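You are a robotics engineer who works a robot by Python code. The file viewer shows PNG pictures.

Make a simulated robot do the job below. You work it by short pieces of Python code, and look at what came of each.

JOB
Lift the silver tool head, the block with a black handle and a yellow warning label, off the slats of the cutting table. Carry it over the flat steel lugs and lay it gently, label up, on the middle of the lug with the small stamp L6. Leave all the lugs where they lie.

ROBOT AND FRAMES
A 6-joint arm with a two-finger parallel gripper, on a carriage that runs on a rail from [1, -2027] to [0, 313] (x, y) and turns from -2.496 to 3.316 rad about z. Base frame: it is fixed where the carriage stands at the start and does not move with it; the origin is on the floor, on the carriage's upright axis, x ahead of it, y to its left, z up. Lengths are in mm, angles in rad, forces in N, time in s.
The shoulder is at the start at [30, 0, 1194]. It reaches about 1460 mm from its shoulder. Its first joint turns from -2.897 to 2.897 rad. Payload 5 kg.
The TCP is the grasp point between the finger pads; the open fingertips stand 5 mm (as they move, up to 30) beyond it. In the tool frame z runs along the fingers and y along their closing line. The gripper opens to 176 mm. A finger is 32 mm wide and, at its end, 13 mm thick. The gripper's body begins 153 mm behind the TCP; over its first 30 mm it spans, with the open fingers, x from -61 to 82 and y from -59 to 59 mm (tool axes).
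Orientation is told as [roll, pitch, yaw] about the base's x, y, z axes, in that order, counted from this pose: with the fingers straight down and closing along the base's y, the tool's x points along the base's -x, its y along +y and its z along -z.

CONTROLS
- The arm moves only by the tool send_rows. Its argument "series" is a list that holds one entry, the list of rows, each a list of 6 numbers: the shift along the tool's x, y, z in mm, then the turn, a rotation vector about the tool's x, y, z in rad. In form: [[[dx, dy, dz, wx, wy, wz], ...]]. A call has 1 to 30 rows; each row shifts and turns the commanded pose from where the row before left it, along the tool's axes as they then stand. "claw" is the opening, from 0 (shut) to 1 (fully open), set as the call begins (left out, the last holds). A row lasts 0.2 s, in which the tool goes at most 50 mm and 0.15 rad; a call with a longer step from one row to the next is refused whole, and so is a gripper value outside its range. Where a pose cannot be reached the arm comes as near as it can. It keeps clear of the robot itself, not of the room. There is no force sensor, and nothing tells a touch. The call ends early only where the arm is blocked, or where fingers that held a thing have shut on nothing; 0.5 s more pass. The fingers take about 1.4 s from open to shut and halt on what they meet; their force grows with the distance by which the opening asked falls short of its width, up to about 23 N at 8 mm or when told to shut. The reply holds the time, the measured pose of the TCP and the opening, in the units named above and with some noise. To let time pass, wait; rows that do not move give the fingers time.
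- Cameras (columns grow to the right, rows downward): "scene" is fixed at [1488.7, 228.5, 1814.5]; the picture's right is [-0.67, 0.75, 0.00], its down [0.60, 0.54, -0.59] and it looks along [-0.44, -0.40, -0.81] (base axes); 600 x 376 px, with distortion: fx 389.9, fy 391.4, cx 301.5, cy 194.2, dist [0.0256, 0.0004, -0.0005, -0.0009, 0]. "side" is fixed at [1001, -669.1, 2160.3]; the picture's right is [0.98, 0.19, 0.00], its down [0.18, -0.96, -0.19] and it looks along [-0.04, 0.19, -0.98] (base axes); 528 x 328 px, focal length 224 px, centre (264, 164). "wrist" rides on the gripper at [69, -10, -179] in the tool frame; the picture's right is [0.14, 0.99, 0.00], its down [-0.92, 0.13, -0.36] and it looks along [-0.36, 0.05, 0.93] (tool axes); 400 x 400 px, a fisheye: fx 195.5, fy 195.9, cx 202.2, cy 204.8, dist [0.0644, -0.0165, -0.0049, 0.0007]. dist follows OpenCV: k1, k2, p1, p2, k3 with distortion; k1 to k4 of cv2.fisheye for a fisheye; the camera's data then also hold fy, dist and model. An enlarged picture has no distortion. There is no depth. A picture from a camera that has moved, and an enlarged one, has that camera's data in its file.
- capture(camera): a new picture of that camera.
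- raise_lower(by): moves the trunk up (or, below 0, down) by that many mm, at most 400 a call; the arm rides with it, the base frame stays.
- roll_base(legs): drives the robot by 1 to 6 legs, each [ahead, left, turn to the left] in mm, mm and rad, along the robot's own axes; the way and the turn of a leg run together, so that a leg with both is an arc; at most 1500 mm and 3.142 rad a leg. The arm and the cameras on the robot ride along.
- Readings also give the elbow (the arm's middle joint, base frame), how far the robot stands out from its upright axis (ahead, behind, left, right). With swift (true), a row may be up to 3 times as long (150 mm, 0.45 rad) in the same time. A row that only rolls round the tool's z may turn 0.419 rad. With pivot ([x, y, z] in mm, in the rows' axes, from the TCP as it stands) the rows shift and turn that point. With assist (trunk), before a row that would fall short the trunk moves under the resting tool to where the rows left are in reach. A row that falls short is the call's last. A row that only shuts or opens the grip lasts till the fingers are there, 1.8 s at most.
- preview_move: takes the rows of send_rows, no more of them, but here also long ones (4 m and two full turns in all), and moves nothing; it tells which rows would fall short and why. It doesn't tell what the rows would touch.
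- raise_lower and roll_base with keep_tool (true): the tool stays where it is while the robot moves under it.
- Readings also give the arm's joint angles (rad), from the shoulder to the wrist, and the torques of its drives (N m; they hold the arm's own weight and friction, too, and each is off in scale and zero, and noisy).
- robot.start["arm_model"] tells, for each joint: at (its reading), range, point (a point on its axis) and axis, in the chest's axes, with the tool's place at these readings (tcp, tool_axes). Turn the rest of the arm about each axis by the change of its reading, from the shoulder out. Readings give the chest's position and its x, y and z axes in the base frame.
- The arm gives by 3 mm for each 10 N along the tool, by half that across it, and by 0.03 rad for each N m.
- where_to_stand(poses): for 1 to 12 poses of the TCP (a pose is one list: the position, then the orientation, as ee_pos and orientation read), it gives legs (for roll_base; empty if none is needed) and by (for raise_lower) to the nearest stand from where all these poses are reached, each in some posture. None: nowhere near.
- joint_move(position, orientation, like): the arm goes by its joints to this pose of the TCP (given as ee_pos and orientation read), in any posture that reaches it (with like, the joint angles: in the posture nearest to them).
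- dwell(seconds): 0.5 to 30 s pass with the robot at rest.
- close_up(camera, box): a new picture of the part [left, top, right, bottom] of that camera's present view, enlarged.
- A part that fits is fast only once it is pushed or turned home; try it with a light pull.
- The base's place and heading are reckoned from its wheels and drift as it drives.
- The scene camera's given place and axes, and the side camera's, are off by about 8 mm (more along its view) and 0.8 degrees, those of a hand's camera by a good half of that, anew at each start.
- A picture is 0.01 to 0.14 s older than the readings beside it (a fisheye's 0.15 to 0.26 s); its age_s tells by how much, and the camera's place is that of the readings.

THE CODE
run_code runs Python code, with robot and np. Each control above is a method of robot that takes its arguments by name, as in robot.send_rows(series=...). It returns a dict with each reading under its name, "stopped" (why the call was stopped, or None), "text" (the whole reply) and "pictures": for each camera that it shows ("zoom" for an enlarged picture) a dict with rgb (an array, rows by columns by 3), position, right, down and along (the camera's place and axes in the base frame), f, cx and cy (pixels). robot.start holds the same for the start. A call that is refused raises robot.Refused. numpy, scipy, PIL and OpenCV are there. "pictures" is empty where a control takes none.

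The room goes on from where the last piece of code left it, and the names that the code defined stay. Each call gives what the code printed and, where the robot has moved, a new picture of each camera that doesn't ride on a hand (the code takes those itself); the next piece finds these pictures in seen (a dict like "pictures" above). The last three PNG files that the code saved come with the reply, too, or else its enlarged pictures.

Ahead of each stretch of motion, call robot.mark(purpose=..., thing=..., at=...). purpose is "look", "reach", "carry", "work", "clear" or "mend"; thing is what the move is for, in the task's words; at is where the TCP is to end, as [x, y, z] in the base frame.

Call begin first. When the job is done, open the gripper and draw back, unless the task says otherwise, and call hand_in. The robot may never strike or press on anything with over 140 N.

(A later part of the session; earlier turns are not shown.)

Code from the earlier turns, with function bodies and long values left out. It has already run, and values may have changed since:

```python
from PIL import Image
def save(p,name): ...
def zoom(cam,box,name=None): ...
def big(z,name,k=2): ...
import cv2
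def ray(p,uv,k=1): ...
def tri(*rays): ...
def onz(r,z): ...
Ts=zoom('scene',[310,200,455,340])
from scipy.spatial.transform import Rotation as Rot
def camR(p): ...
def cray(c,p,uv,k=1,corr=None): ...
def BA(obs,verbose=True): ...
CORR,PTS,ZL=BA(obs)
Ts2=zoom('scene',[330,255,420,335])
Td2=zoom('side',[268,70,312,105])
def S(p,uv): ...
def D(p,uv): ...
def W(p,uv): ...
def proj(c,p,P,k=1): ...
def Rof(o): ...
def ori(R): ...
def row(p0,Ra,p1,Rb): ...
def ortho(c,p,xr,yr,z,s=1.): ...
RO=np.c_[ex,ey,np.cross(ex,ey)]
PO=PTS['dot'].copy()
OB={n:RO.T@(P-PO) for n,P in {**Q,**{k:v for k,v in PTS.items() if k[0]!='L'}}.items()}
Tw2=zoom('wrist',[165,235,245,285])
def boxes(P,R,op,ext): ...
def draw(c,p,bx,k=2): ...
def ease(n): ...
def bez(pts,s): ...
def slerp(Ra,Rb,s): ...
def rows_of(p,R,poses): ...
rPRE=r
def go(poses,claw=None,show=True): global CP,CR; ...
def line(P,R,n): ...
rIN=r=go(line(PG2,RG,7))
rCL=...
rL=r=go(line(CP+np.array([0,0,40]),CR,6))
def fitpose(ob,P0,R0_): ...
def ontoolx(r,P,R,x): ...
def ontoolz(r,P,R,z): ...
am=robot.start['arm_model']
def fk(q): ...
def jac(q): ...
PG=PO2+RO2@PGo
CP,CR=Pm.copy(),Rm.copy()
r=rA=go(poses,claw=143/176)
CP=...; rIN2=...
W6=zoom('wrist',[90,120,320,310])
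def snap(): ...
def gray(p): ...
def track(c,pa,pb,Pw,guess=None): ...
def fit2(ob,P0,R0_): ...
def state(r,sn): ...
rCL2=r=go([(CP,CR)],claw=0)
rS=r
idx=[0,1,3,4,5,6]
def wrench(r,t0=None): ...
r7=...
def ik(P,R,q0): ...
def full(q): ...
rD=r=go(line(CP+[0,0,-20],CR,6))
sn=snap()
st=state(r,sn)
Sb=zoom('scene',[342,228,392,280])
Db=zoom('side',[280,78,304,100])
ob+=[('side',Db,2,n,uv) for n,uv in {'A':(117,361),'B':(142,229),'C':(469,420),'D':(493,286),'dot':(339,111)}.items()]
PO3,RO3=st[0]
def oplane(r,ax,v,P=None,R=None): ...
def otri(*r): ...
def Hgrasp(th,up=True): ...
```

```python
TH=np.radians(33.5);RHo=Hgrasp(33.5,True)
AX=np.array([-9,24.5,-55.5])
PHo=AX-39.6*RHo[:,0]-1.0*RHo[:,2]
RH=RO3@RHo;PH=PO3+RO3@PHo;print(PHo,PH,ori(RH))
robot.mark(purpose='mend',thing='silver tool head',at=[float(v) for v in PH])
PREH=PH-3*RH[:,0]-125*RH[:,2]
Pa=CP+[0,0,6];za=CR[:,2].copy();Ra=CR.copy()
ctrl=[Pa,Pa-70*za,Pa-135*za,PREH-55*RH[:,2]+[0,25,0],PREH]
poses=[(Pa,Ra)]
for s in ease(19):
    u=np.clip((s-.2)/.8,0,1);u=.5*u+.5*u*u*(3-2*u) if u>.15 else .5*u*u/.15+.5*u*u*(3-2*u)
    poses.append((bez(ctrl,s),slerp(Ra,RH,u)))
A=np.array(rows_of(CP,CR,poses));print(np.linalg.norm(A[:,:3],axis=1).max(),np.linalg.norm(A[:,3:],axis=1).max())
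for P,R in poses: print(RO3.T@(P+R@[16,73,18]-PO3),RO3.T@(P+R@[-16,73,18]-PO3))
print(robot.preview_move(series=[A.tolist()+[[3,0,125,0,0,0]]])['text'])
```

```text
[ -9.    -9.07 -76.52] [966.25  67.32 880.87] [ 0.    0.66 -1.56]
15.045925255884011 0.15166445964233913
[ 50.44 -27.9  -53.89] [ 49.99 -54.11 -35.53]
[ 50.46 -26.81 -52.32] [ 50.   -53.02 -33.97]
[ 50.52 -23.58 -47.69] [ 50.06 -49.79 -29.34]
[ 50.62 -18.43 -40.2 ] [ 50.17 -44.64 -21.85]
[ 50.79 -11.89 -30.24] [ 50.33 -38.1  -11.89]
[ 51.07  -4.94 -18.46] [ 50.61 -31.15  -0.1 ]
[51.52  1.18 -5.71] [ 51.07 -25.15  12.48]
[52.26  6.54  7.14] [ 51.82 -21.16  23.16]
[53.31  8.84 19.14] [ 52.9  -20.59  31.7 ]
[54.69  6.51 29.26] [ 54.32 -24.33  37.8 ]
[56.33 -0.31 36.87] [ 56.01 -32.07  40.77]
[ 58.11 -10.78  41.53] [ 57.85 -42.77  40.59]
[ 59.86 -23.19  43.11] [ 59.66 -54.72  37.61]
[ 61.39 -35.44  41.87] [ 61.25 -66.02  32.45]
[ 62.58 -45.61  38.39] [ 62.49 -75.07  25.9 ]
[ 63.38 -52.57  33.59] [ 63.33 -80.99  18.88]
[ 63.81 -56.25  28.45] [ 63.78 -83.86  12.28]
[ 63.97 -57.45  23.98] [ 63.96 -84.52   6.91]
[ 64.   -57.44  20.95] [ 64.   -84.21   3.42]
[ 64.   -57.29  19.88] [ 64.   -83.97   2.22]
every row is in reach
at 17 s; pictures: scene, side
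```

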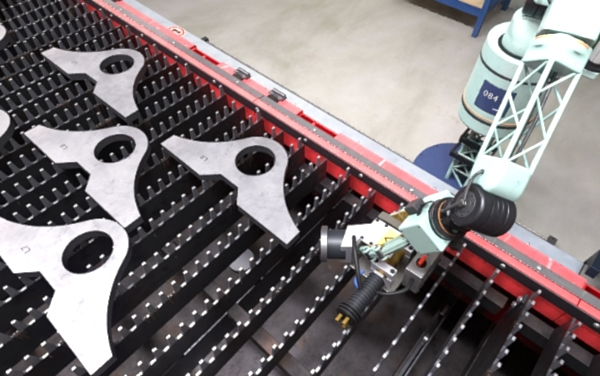

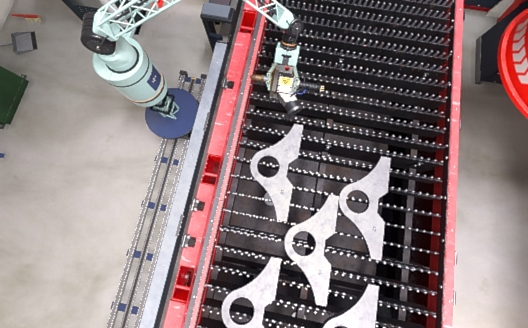

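```python
PREH=PH-3*RH[:,0]-130*RH[:,2]
ctrl=[Pa,Pa-70*za,Pa-130*za,PREH-45*RH[:,2]+[0,25,0],PREH]
poses=[(Pa-[0,0,3],Ra),(Pa,Ra)]
for s in ease(20):
    u=np.clip((s-.2)/.8,0,1);u=.5*u+.5*u*u*(3-2*u) if u>.15 else .5*u*u/.15+.5*u*u*(3-2*u)
    poses.append((bez(ctrl,s),slerp(Ra,RH,u)))
rH0=r=go(poses,claw=143/176)
def meas(r): return np.array(r['ee_pos']),Rof(r['orientation'])
Pm,Rm=meas(r);print(RO3.T@(Pm-PO3),Pm-CP,1000*Rot.from_matrix(Rm@CR.T).as_rotvec(),1000*Rot.from_matrix(full(r['joint angles'])[1]@CR.T).as_rotvec())
sn=snap();bx=boxes(Pm,Rm,r['opening'],17)
def marks(im,c,p,k,P,R):
    for n in ['dot','A','B','C','D','cb+','cb-','cf+','sw','0','nozzle','wedge b']:
        u=proj(c,p,P+R@OB[n],k)[0];cv2.circle(im,(int(u[0]),int(u[1])),5,(255,0,255),1)
    return im
for c,nm,k in (('scene','a.png',2),('side','b.png',2),('wrist','c.png',3)):
    Image.fromarray(marks(draw(c,sn[c],bx,k),c,sn[c],k,PO3,RO3)).save(nm)
```

```text
None cmd [966.72 -14.27 982.12] [0.003, 0.655, -1.561] got [967.5, -15.0, 981.3] [0.011, 0.65, -1.557] open 143.0 
 q [0.227, 0.995, 0.0, 1.265, 0.702, 1.157, 0.951] tq [0.33, -78.5, 3.82, -14.19, 1.29, 0.39, -0.23]
[ -8.23 -84.12  29.46] [ 0.78 -0.73 -0.82] [-5.15 -6.79 -1.15] [-3.83 -6.54 -1.  ]
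at 22 s; pictures: scene, side, a.png, b.png, c.png
```

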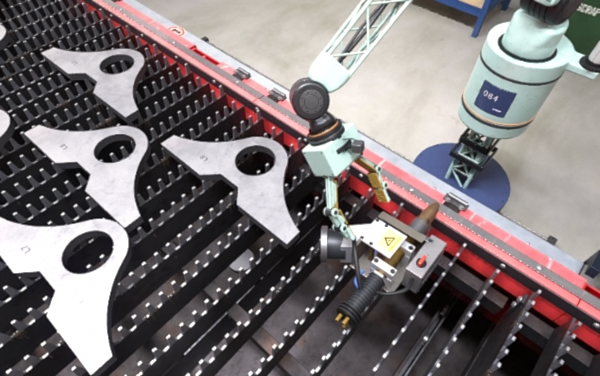

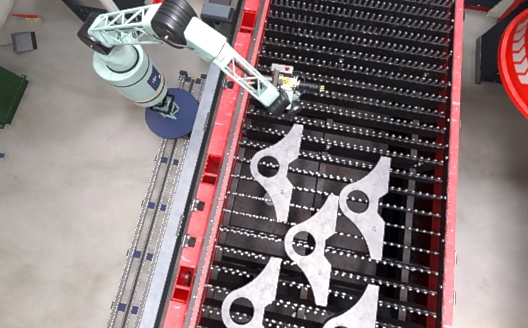

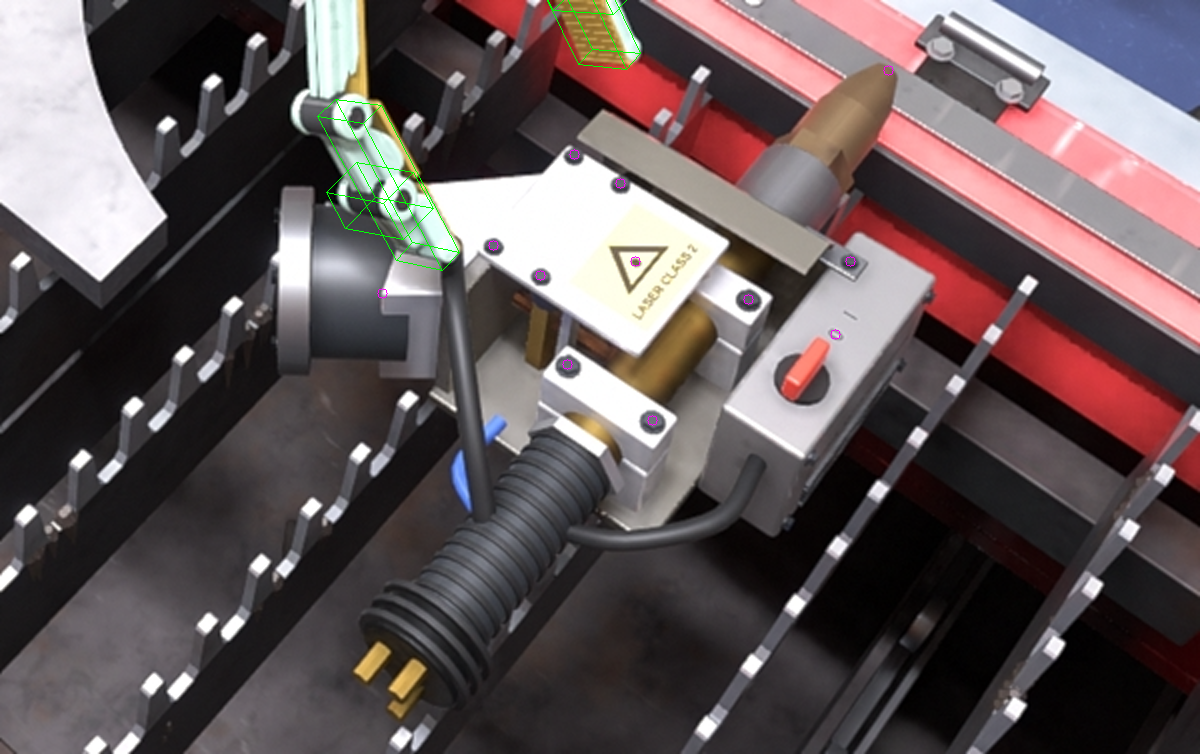

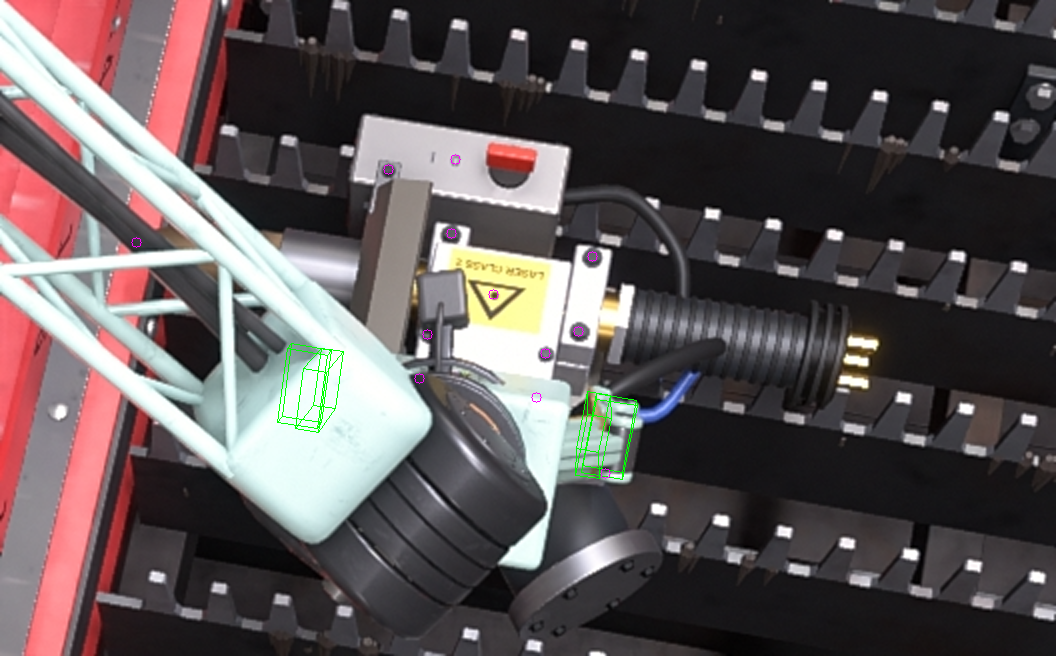

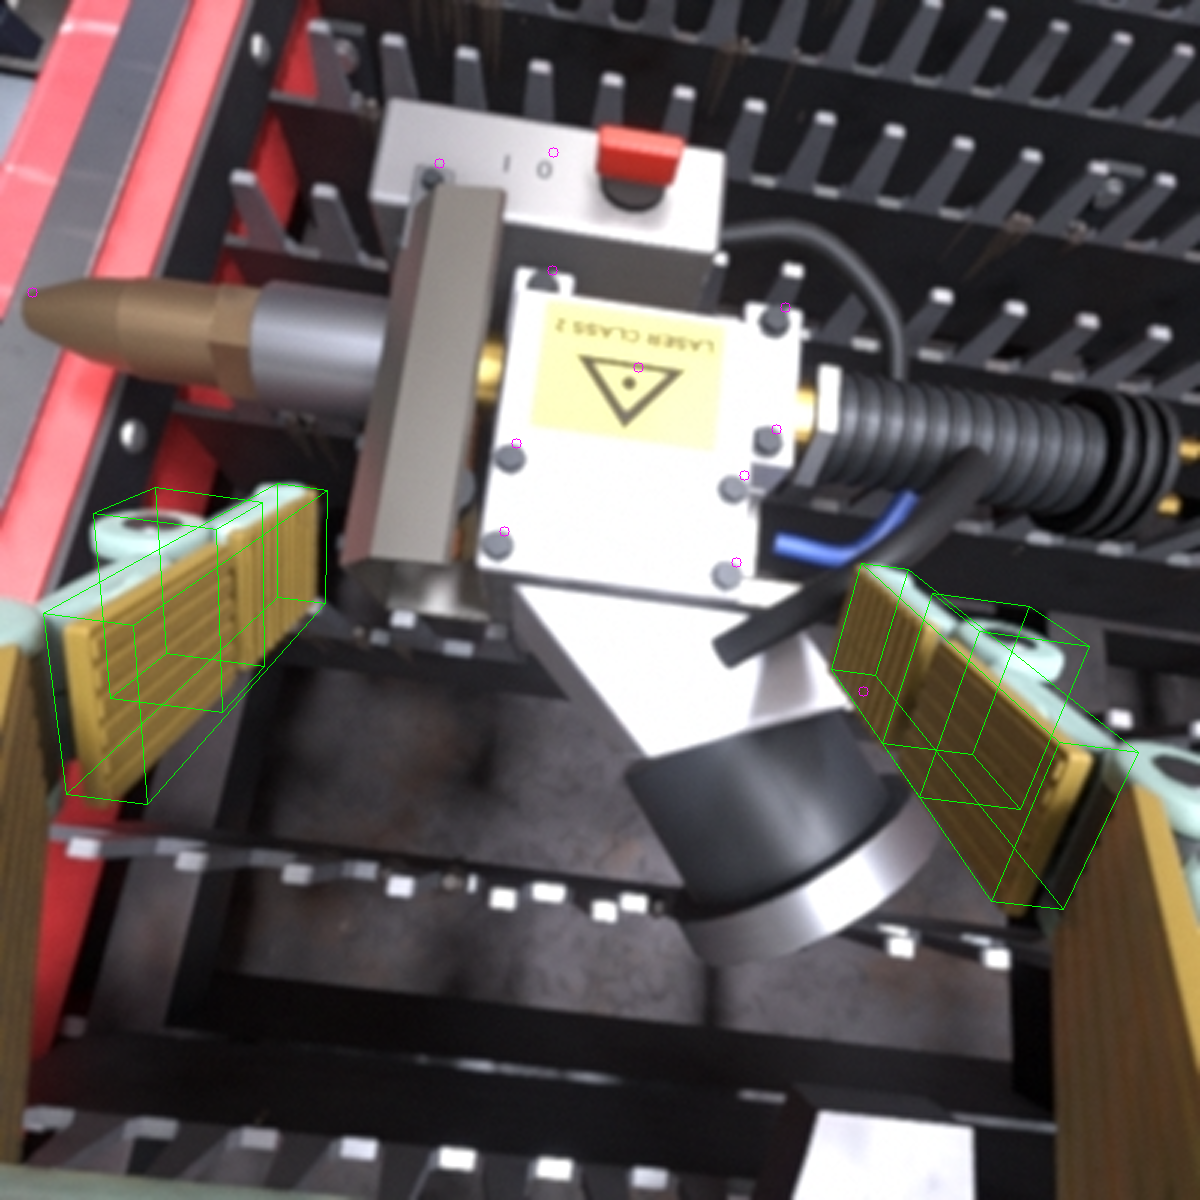

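```python
snH=sn
ob=[('wrist',sn['wrist'],3,n,uv) for n,uv in {'A':(497,546),'B':(509,459),'C':(728,576),'D':(735,490),'dot':(629,383),'cb+':(776,321),'cb-':(768,441),'0':(544,170),'sw':(432,178),'nozzle':(22,310),'wedge b':(851,708),'wedge f':(654,757),'box f+':(391,98)}.items()]
POw,ROw=fitpose(ob,PO3,RO3)
print('tcp in obj by wrist',ROw.T@(Pm-POw),'by fixed',RO3.T@(Pm-PO3))
Sf=zoom('scene',[325,180,400,255]);big(Sf,'a.png')
Wf1=zoom('wrist',[120,178,170,228]);Wf2=zoom('wrist',[240,192,290,242])
Image.fromarray(np.hstack([Wf1['rgb'],Wf2['rgb']])).resize((1600,800),Image.LANCZOS).save('b.png')
Wf3=zoom('wrist',[215,155,295,235]);big(Wf3,'c.png',3)
```

```text
pose [973.19  67.   955.04] [3.79 0.23 0.84] res [0.3 0.1 0.2 0.2 0.4 0.2 0.6 0.7 0.5 1.  1.7 1.3 1.2]
tcp in obj by wrist [ -7.   -80.    31.59] by fixed [ -8.23 -84.12  29.46]
at 22 s; pictures: a.png, b.png, c.png
```

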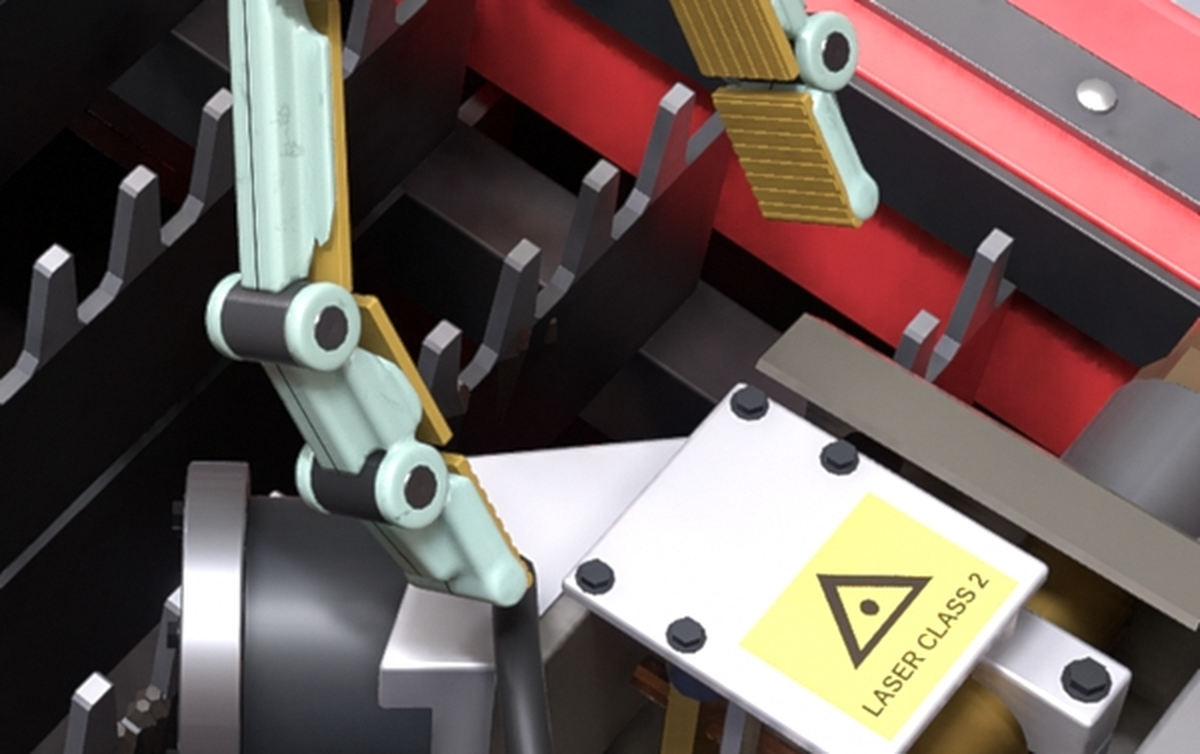

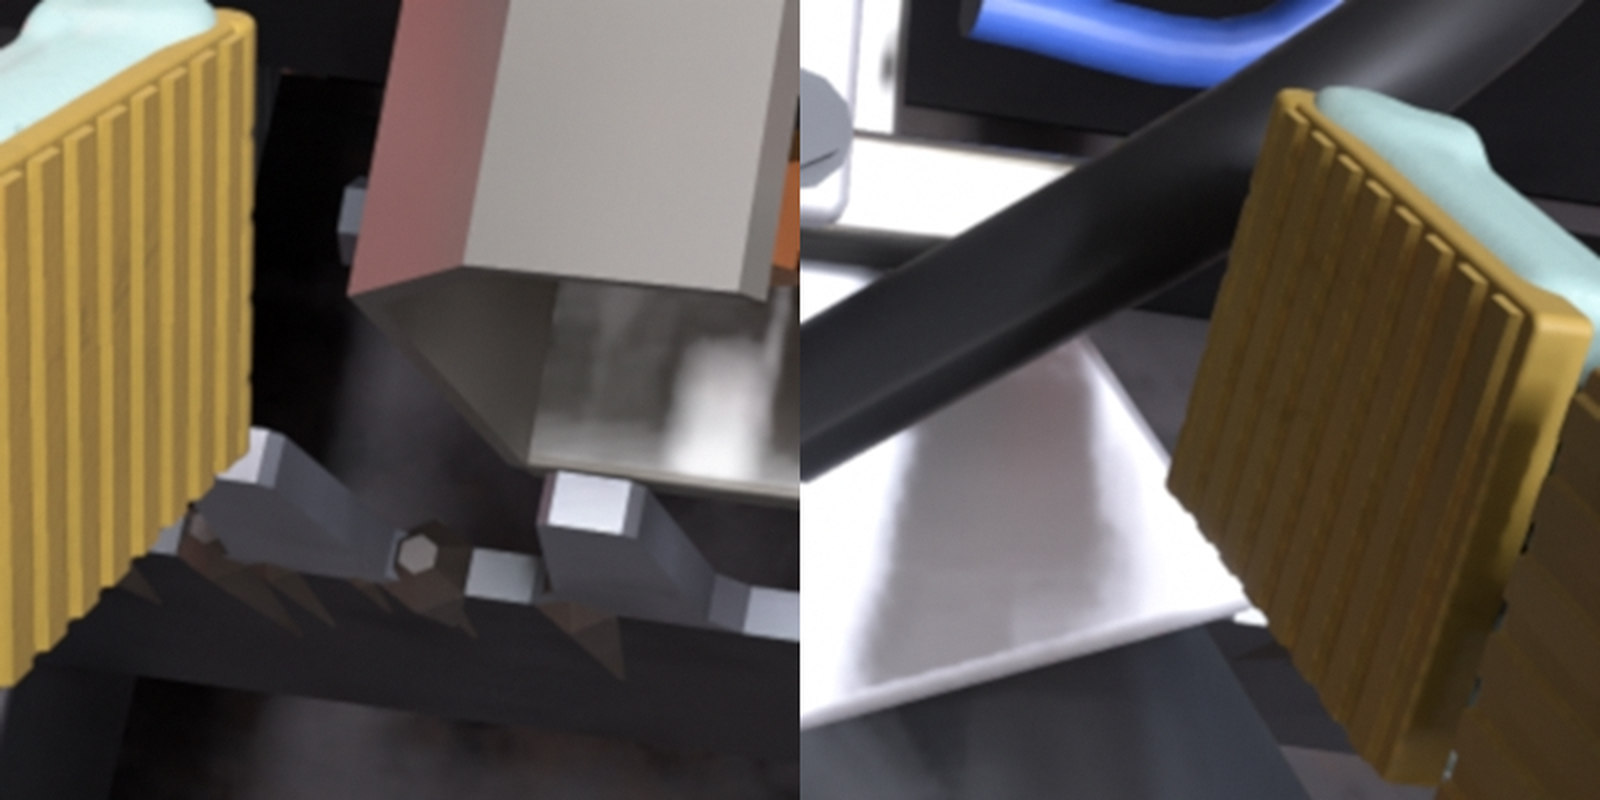

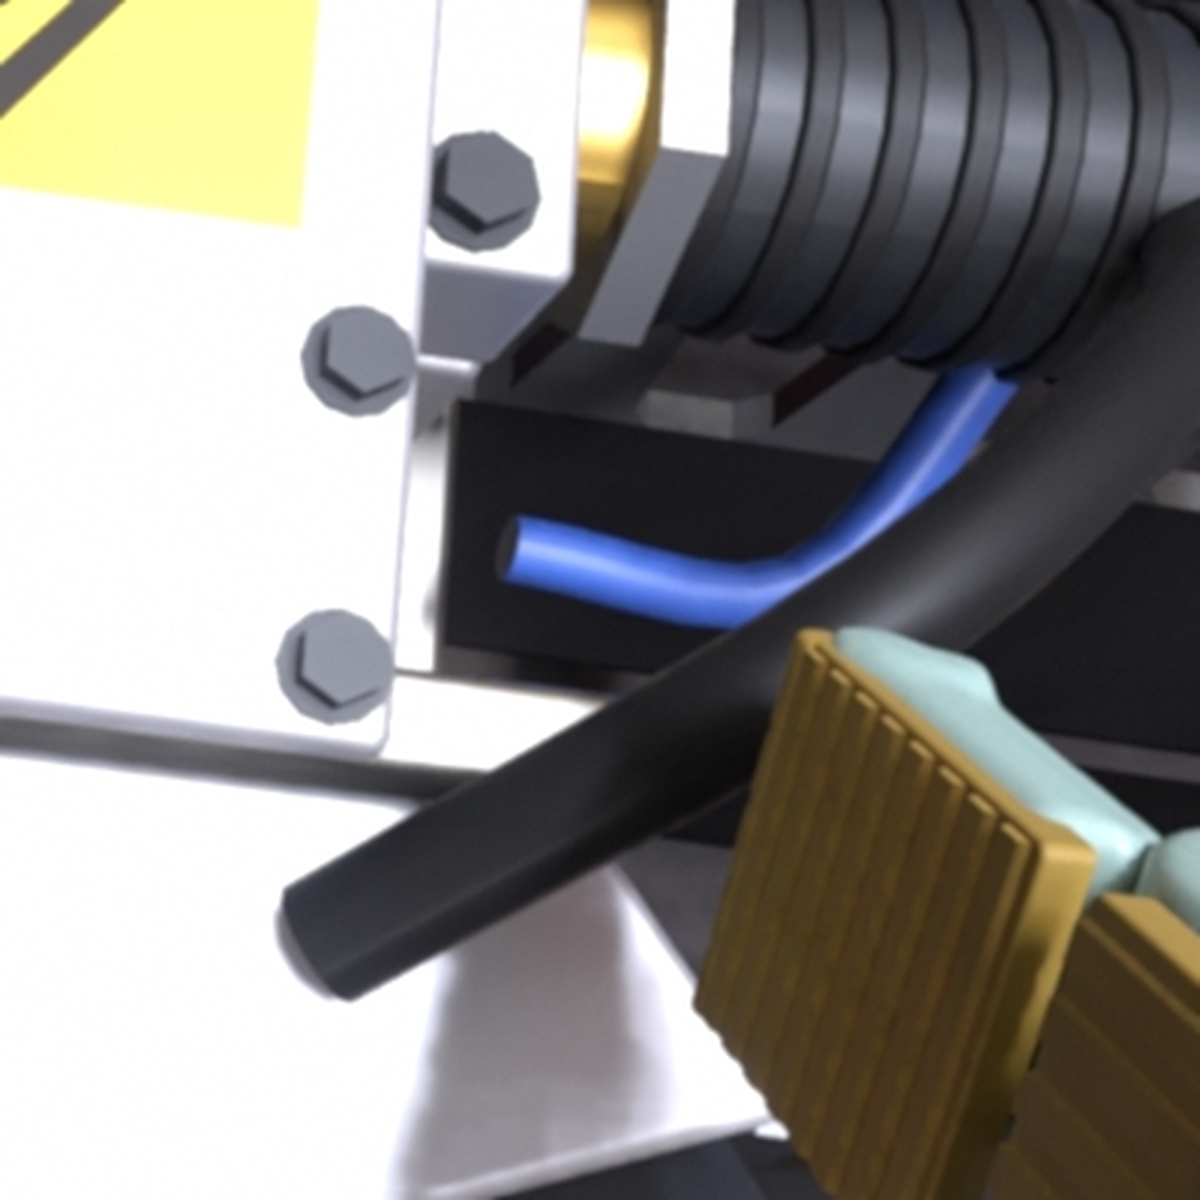

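```python
def toobj(r,P,R): return R.T@(r[0]-P),R.T@r[1]
tips={}
for n,s_,w_,t in (('front up',(857,226),(Wf1,(250,20)),(16,-71.5)),('front low',(765,218),(Wf1,(248,452)),(-16,-71.5)),('back up',(531,581),(Wf2,(481,92)),(16,71.5))):
    P,e=tri(toobj(S(Sf,s_),PO3,RO3),toobj(W(*w_),POw,ROw));tips[n]=P
    pred=RO3.T@(Pm+Rm@[t[0],t[1],17]-PO3)
    print(n,P,np.array(e),'minus pred (tool axes)',RHo.T@(P-pred),'rel axis',RHo.T@(P-AX))
print(RHo.T@(ROw.T@(Pm-POw)-AX),RHo.T@(RO3.T@(Pm-PO3)-AX))
print(1000*Rot.from_matrix(ROw.T@Rm@RHo.T).as_rotvec(),1000*Rot.from_matrix(RO3.T@Rm@RHo.T).as_rotvec())
print('side plate',oplane(W(Wf2,(278,338)),2,-16.4,POw,ROw),oplane(W(Wf2,(272,168)),2,-6,POw,ROw),oplane(W(Wf2,(150,238)),2,-6,POw,ROw))
```

```text
front up [-79.81 -59.31  28.47] [0.36 0.36] minus pred (tool axes) [ 4.46 -0.13 -3.  ] rel axis [ -23.55  -70.81 -116.28]
front low [-79.29 -85.49  11.51] [0.57 0.57] minus pred (tool axes) [ 5.27  0.28 -3.14] rel axis [ -54.73  -70.29 -116.59]
back up [ 63.4  -59.85  28.47] [0.54 0.54] minus pred (tool axes) [ 3.55  0.08 -2.44] rel axis [ -23.99   72.4  -116.58]
[ -39.07    2.   -130.3 ] [ -43.68    0.77 -130.79]
[ -0.79 -13.23  -6.7 ] [-5.21 -6.81 -0.66]
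side plate [ 66.04 -69.4  -16.4 ] [ 60.91 -57.31  -6.  ] [ 50.88 -64.64  -6.  ]
at 22 s; pictures: none, as the robot has not moved
```

```python
TQ0=np.array(rH0['joint torques'])
RHc=Rot.from_rotvec([.003,.008,.002]).as_matrix()@RH
P_pre=CP.copy()
PHc=P_pre+RH@np.array([-0.2,-0.8,131.5])
rH1=r=go(line(P_pre+RH@np.array([-3,-.8,57]),RHc,7),claw=168/176)
print('wrench',wrench(r),'err',np.array(r['ee_pos'])-CP)
sn=snap()
for c,nm,k in (('scene','a.png',2),('wrist','c.png',3)):
    Image.fromarray(marks(draw(c,sn[c],[],k),c,sn[c],k,PO3,RO3)).save(nm)
```

```text
None cmd [965.75  18.07 935.1 ] [-0.008, 0.658, -1.565] got [975.2, 9.9, 947.9] [0.088, 0.665, -1.544] open 177.1 
 q [0.208, 1.009, 0.0, 1.33, 0.796, 1.044, 0.866] tq [-10.83, -46.86, 3.79, 9.06, -5.57, 5.56, 0.13]
wrench [ 20.69 -10.82  26.69   0.36  -1.52  -0.71] err [ 9.45 -8.17 12.8 ]
at 24 s; pictures: scene, side, a.png, c.png
```

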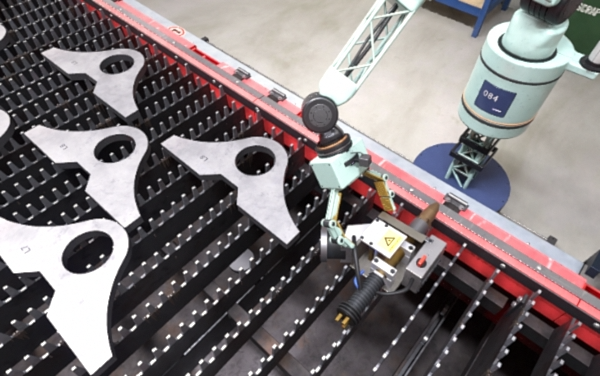

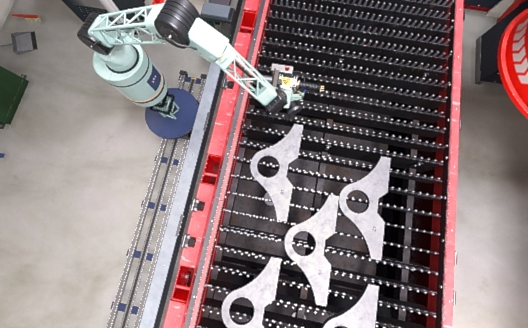

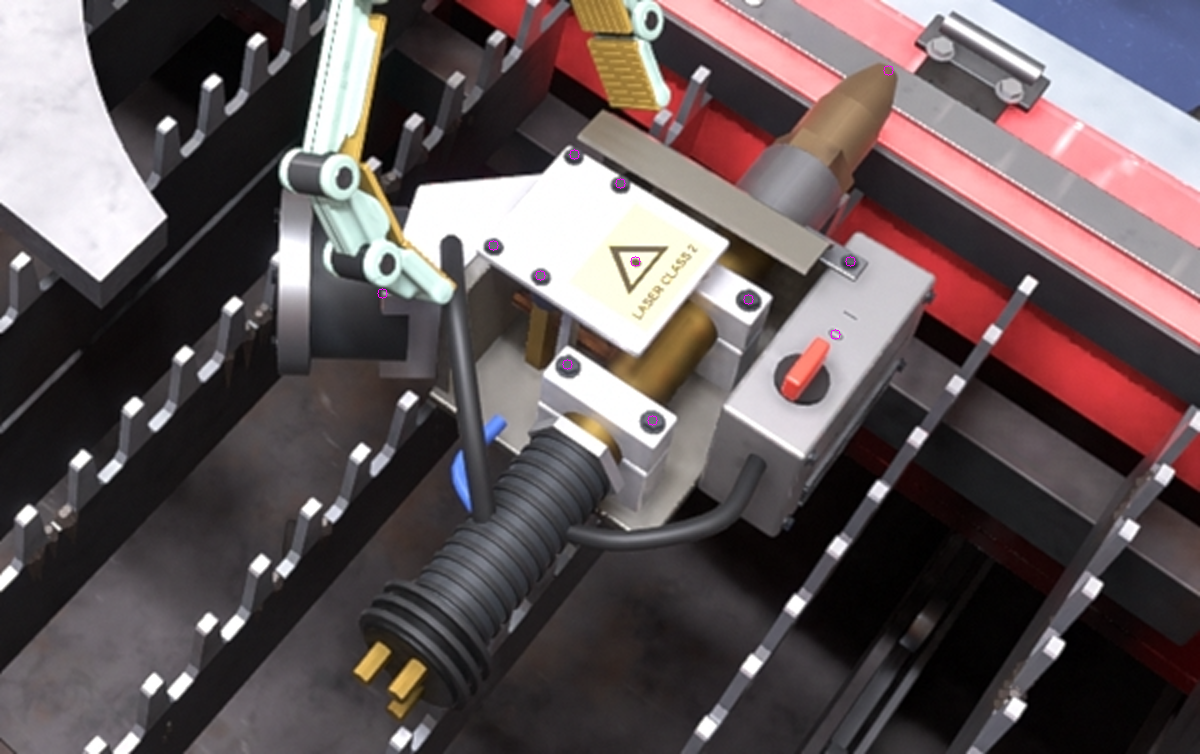

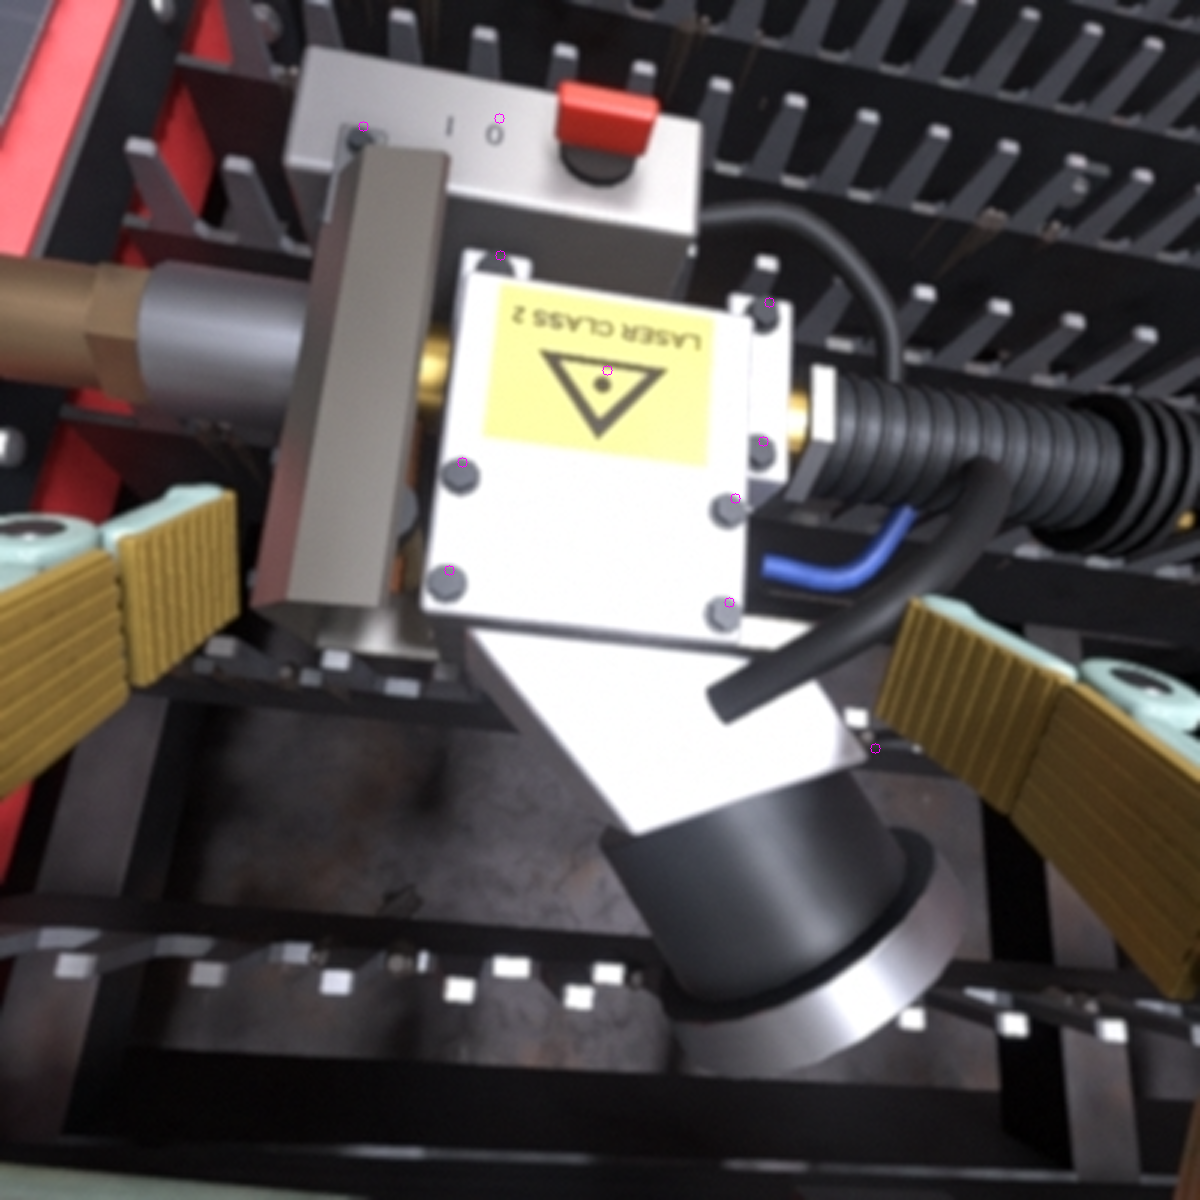

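```python
Pm,Rm=meas(rH1)
ob=[('wrist',sn['wrist'],3,n,uv) for n,uv in {'A':(445,583),'B':(460,476),'C':(724,614),'D':(730,510),'dot':(603,384),'cb-':(761,452),'0':(494,135),'sw':(360,139),'wedge b':(866,762),'wedge f':(636,834),'box f+':(310,46)}.items()]
POw1,ROw1=fitpose(ob,PO3,RO3)
for x in (16,-16):
    for t in (0,13): print(x,t,ROw1.T@(Pm+Rm@[x,88.5+t,3]-POw1))
Sg=zoom('scene',[328,215,378,265]);big(Sg,'a.png')
Wg=zoom('wrist',[235,180,305,250]);big(Wg,'b.png',3)
Dg=zoom('side',[284,84,308,106]);big(Dg,'c.png')
```

```text
pose [974.48  68.46 955.45] [3.74 0.09 0.47] res [0.1 0.3 0.2 0.4 0.1 0.9 1.1 0.3 1.1 0.5 0.5]
16 0 [ 88.46 -46.79   9.31]
16 13 [101.41 -47.19  10.26]
-16 0 [ 88.95 -73.2   -8.75]
-16 13 [101.91 -73.6   -7.8 ]
at 27 s; pictures: a.png, b.png, c.png
```

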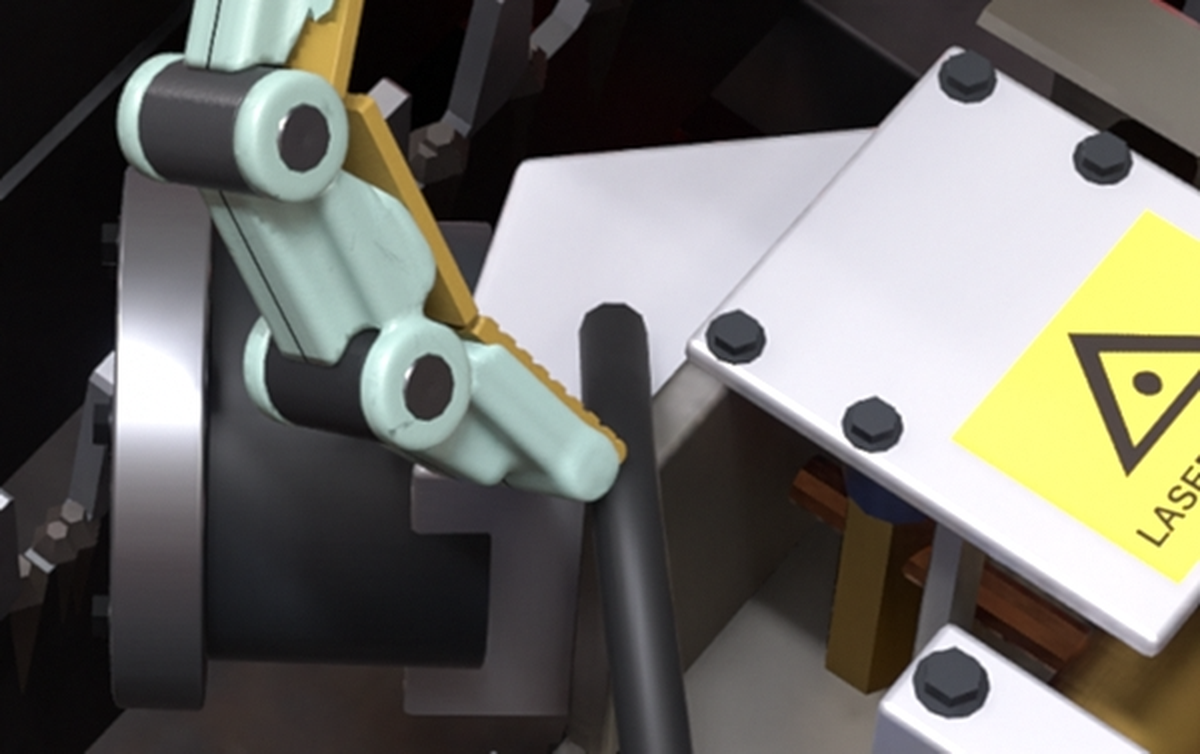

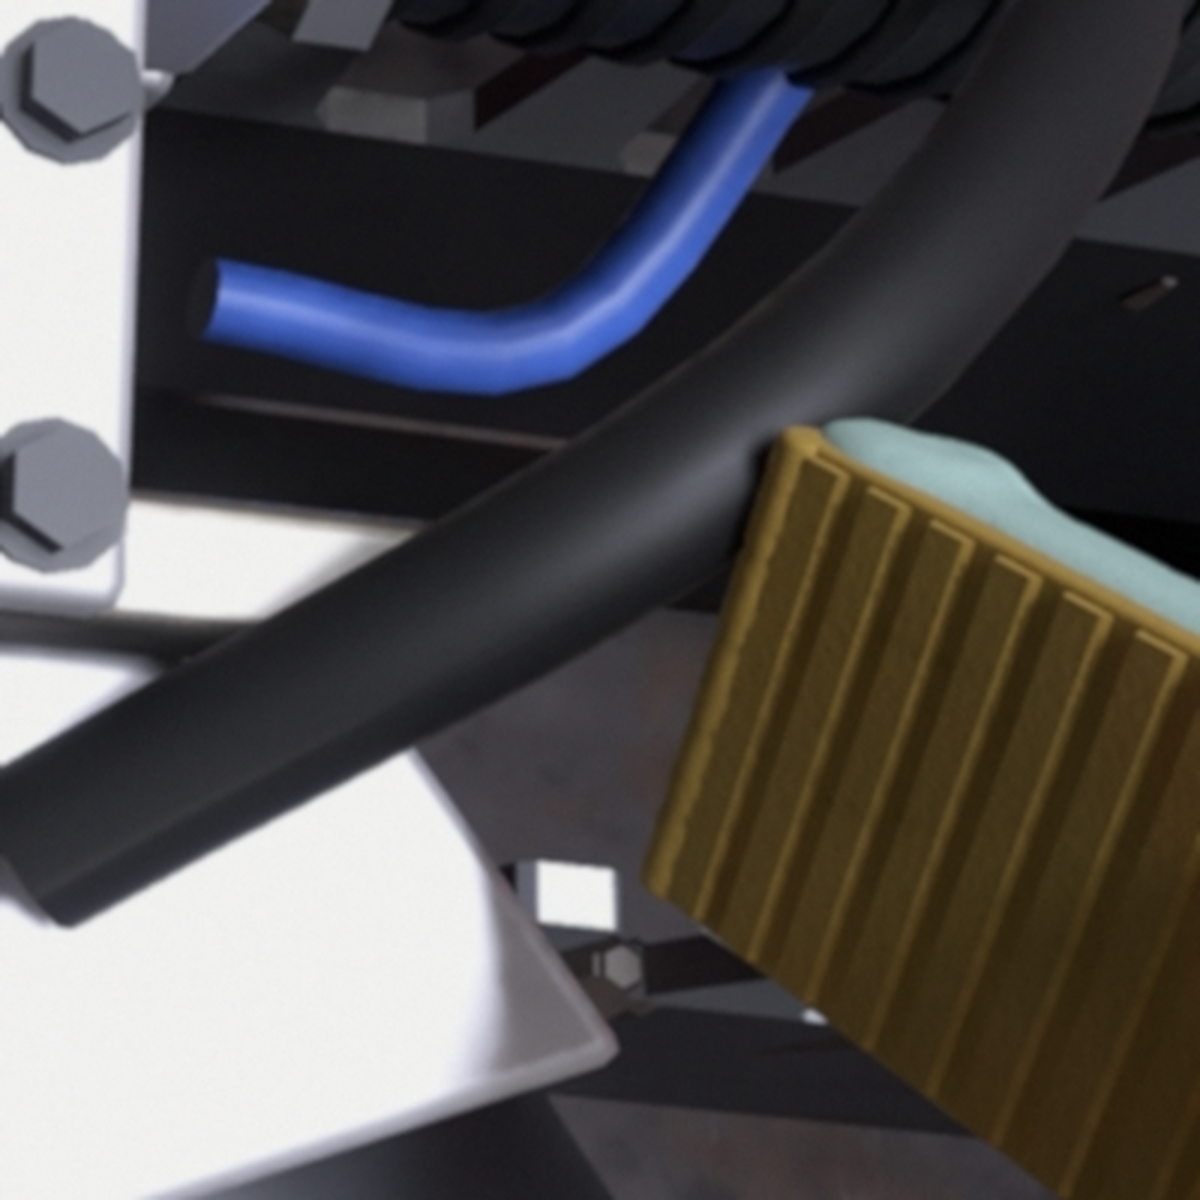

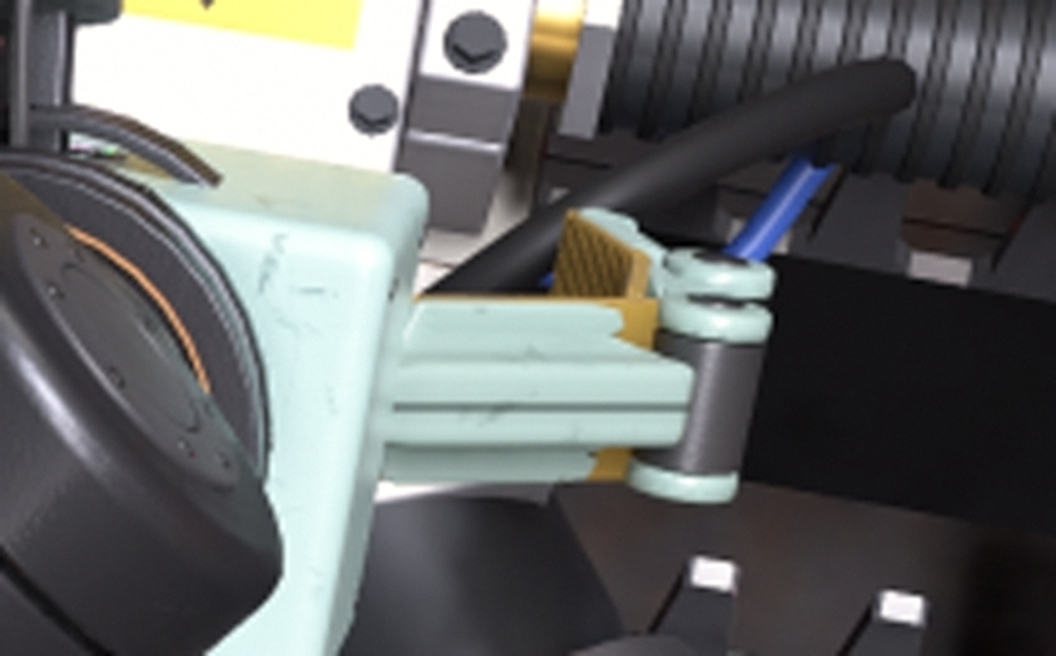

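```python
def o3(r): return toobj(r,PO3,RO3)
def ow1(p,uv,k=3): return toobj(cray('wrist',p,uv,k),POw1,ROw1)
print(Wg['position'],sn['wrist']['position'])
print('tip up',tri(o3(S(Sg,(625,452))),ow1(Wg,(785,432)),o3(D(Dg,(568,212)))))
# lead: wrist centre line against the scene centre line
sc=np.array([(436,225),(440,280),(447,335),(453,385),(459,440),(463,480),(466,510)],float)
scl=[toobj(S(Ts,(np.interp(v,sc[:,1],sc[:,0]),v)),PO,RO) for v in np.arange(215,515,1.)]
CAB=[]
for p,uv in [(sn['wrist'],(722,703)),(Wg,(150,770)),(Wg,(350,672)),(Wg,(550,568)),(Wg,(750,440)),(Wg,(900,305)),(Wg,(1020,165)),(sn['wrist'],(990,470))]:
    r1=ow1(p,uv);best=min((tri(r1,r2) for r2 in scl),key=lambda t:t[1][0]);CAB.append(best[0])
    print(best[0],round(best[1][0],2),proj('side',Td2,PO+RO@best[0],2))
for uv in [(220,300),(480,352),(620,300),(760,90)]:
    r1=ow1(Wg,uv)
    bl=np.array([(472,195),(440,225),(405,255),(392,290),(400,325),(412,352)],float)
    c=[toobj(S(Ts2,(np.interp(v,bl[:,1],bl[:,0]),v)),PO,RO) for v in np.arange(195,352,1.)]
    best=min((tri(r1,r2) for r2 in c),key=lambda t:t[1][0]);print('blue',best[0],best[1][0])
```

```text
[ 952.7  -45.1 1130.3] [ 952.5  -45.2 1130.2]
tip up (array([ 76.36, -53.78,  16.95]), [np.float64(0.5624439174718658), np.float64(0.24048366992429415), np.float64(0.7396082847204095)])
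[ 41.23 -79.25 -14.94] 0.03 [[575.12 491.52]]
[ 47.23 -74.39 -12.47] 0.0 [[597.49 476.92]]
[ 55.9  -68.42  -0.06] 0.0 [[632.71 446.56]]
[ 64.46 -62.3    9.91] 0.02 [[667.31 418.63]]
[ 74.87 -54.02  15.12] 0.0 [[707.5  391.64]]
[ 86.14 -43.57  13.67] 0.03 [[748.79 368.21]]
[ 99.25 -30.47   7.48] 0.01 [[794.89 344.86]]
[136.87   9.24 -33.5 ] 0.02 [[911.99 307.5 ]]
blue [ 76.3  -20.27 -76.37] 0.02989242325027399
blue [111.13 -16.76 -94.04] 0.014270556279820554
blue [110.6  -19.03 -65.28] 0.009314129825444242
blue [105.32 -10.17 -33.24] 0.06237451901609529
at 27 s; pictures: none, as the robot has not moved
```

```python
print('front tip',ontoolx(cray('wrist',sn['wrist'],(234,491),3),Pm,Rm,15.3),ontoolx(cray('wrist',sn['wrist'],(240,612),3),Pm,Rm,-15.7))
print('front tip before',ontoolx(W(Wf1,(250,20)),*meas(rH0),15.3),ontoolx(W(Wf1,(248,452)),*meas(rH0),-15.7))
Sh=zoom('scene',[372,238,428,288]);big(Sh,'a.png')
Wh=zoom('wrist',[170,95,270,175]);big(Wh,'b.png',3)
im=cv2.resize(W6['rgb'],None,fx=3,fy=3,interpolation=cv2.INTER_CUBIC);im=(255*(im/255.)**.5).astype(np.uint8)
Image.fromarray(im[0:700]).save('c.png')
```

```text
front tip [ 15.3  -88.62   5.11] [-15.7  -86.85   2.46]
front tip before [ 15.3  -73.96  15.01] [-15.7  -73.34  13.92]
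at 30 s; pictures: a.png, b.png, c.png
```

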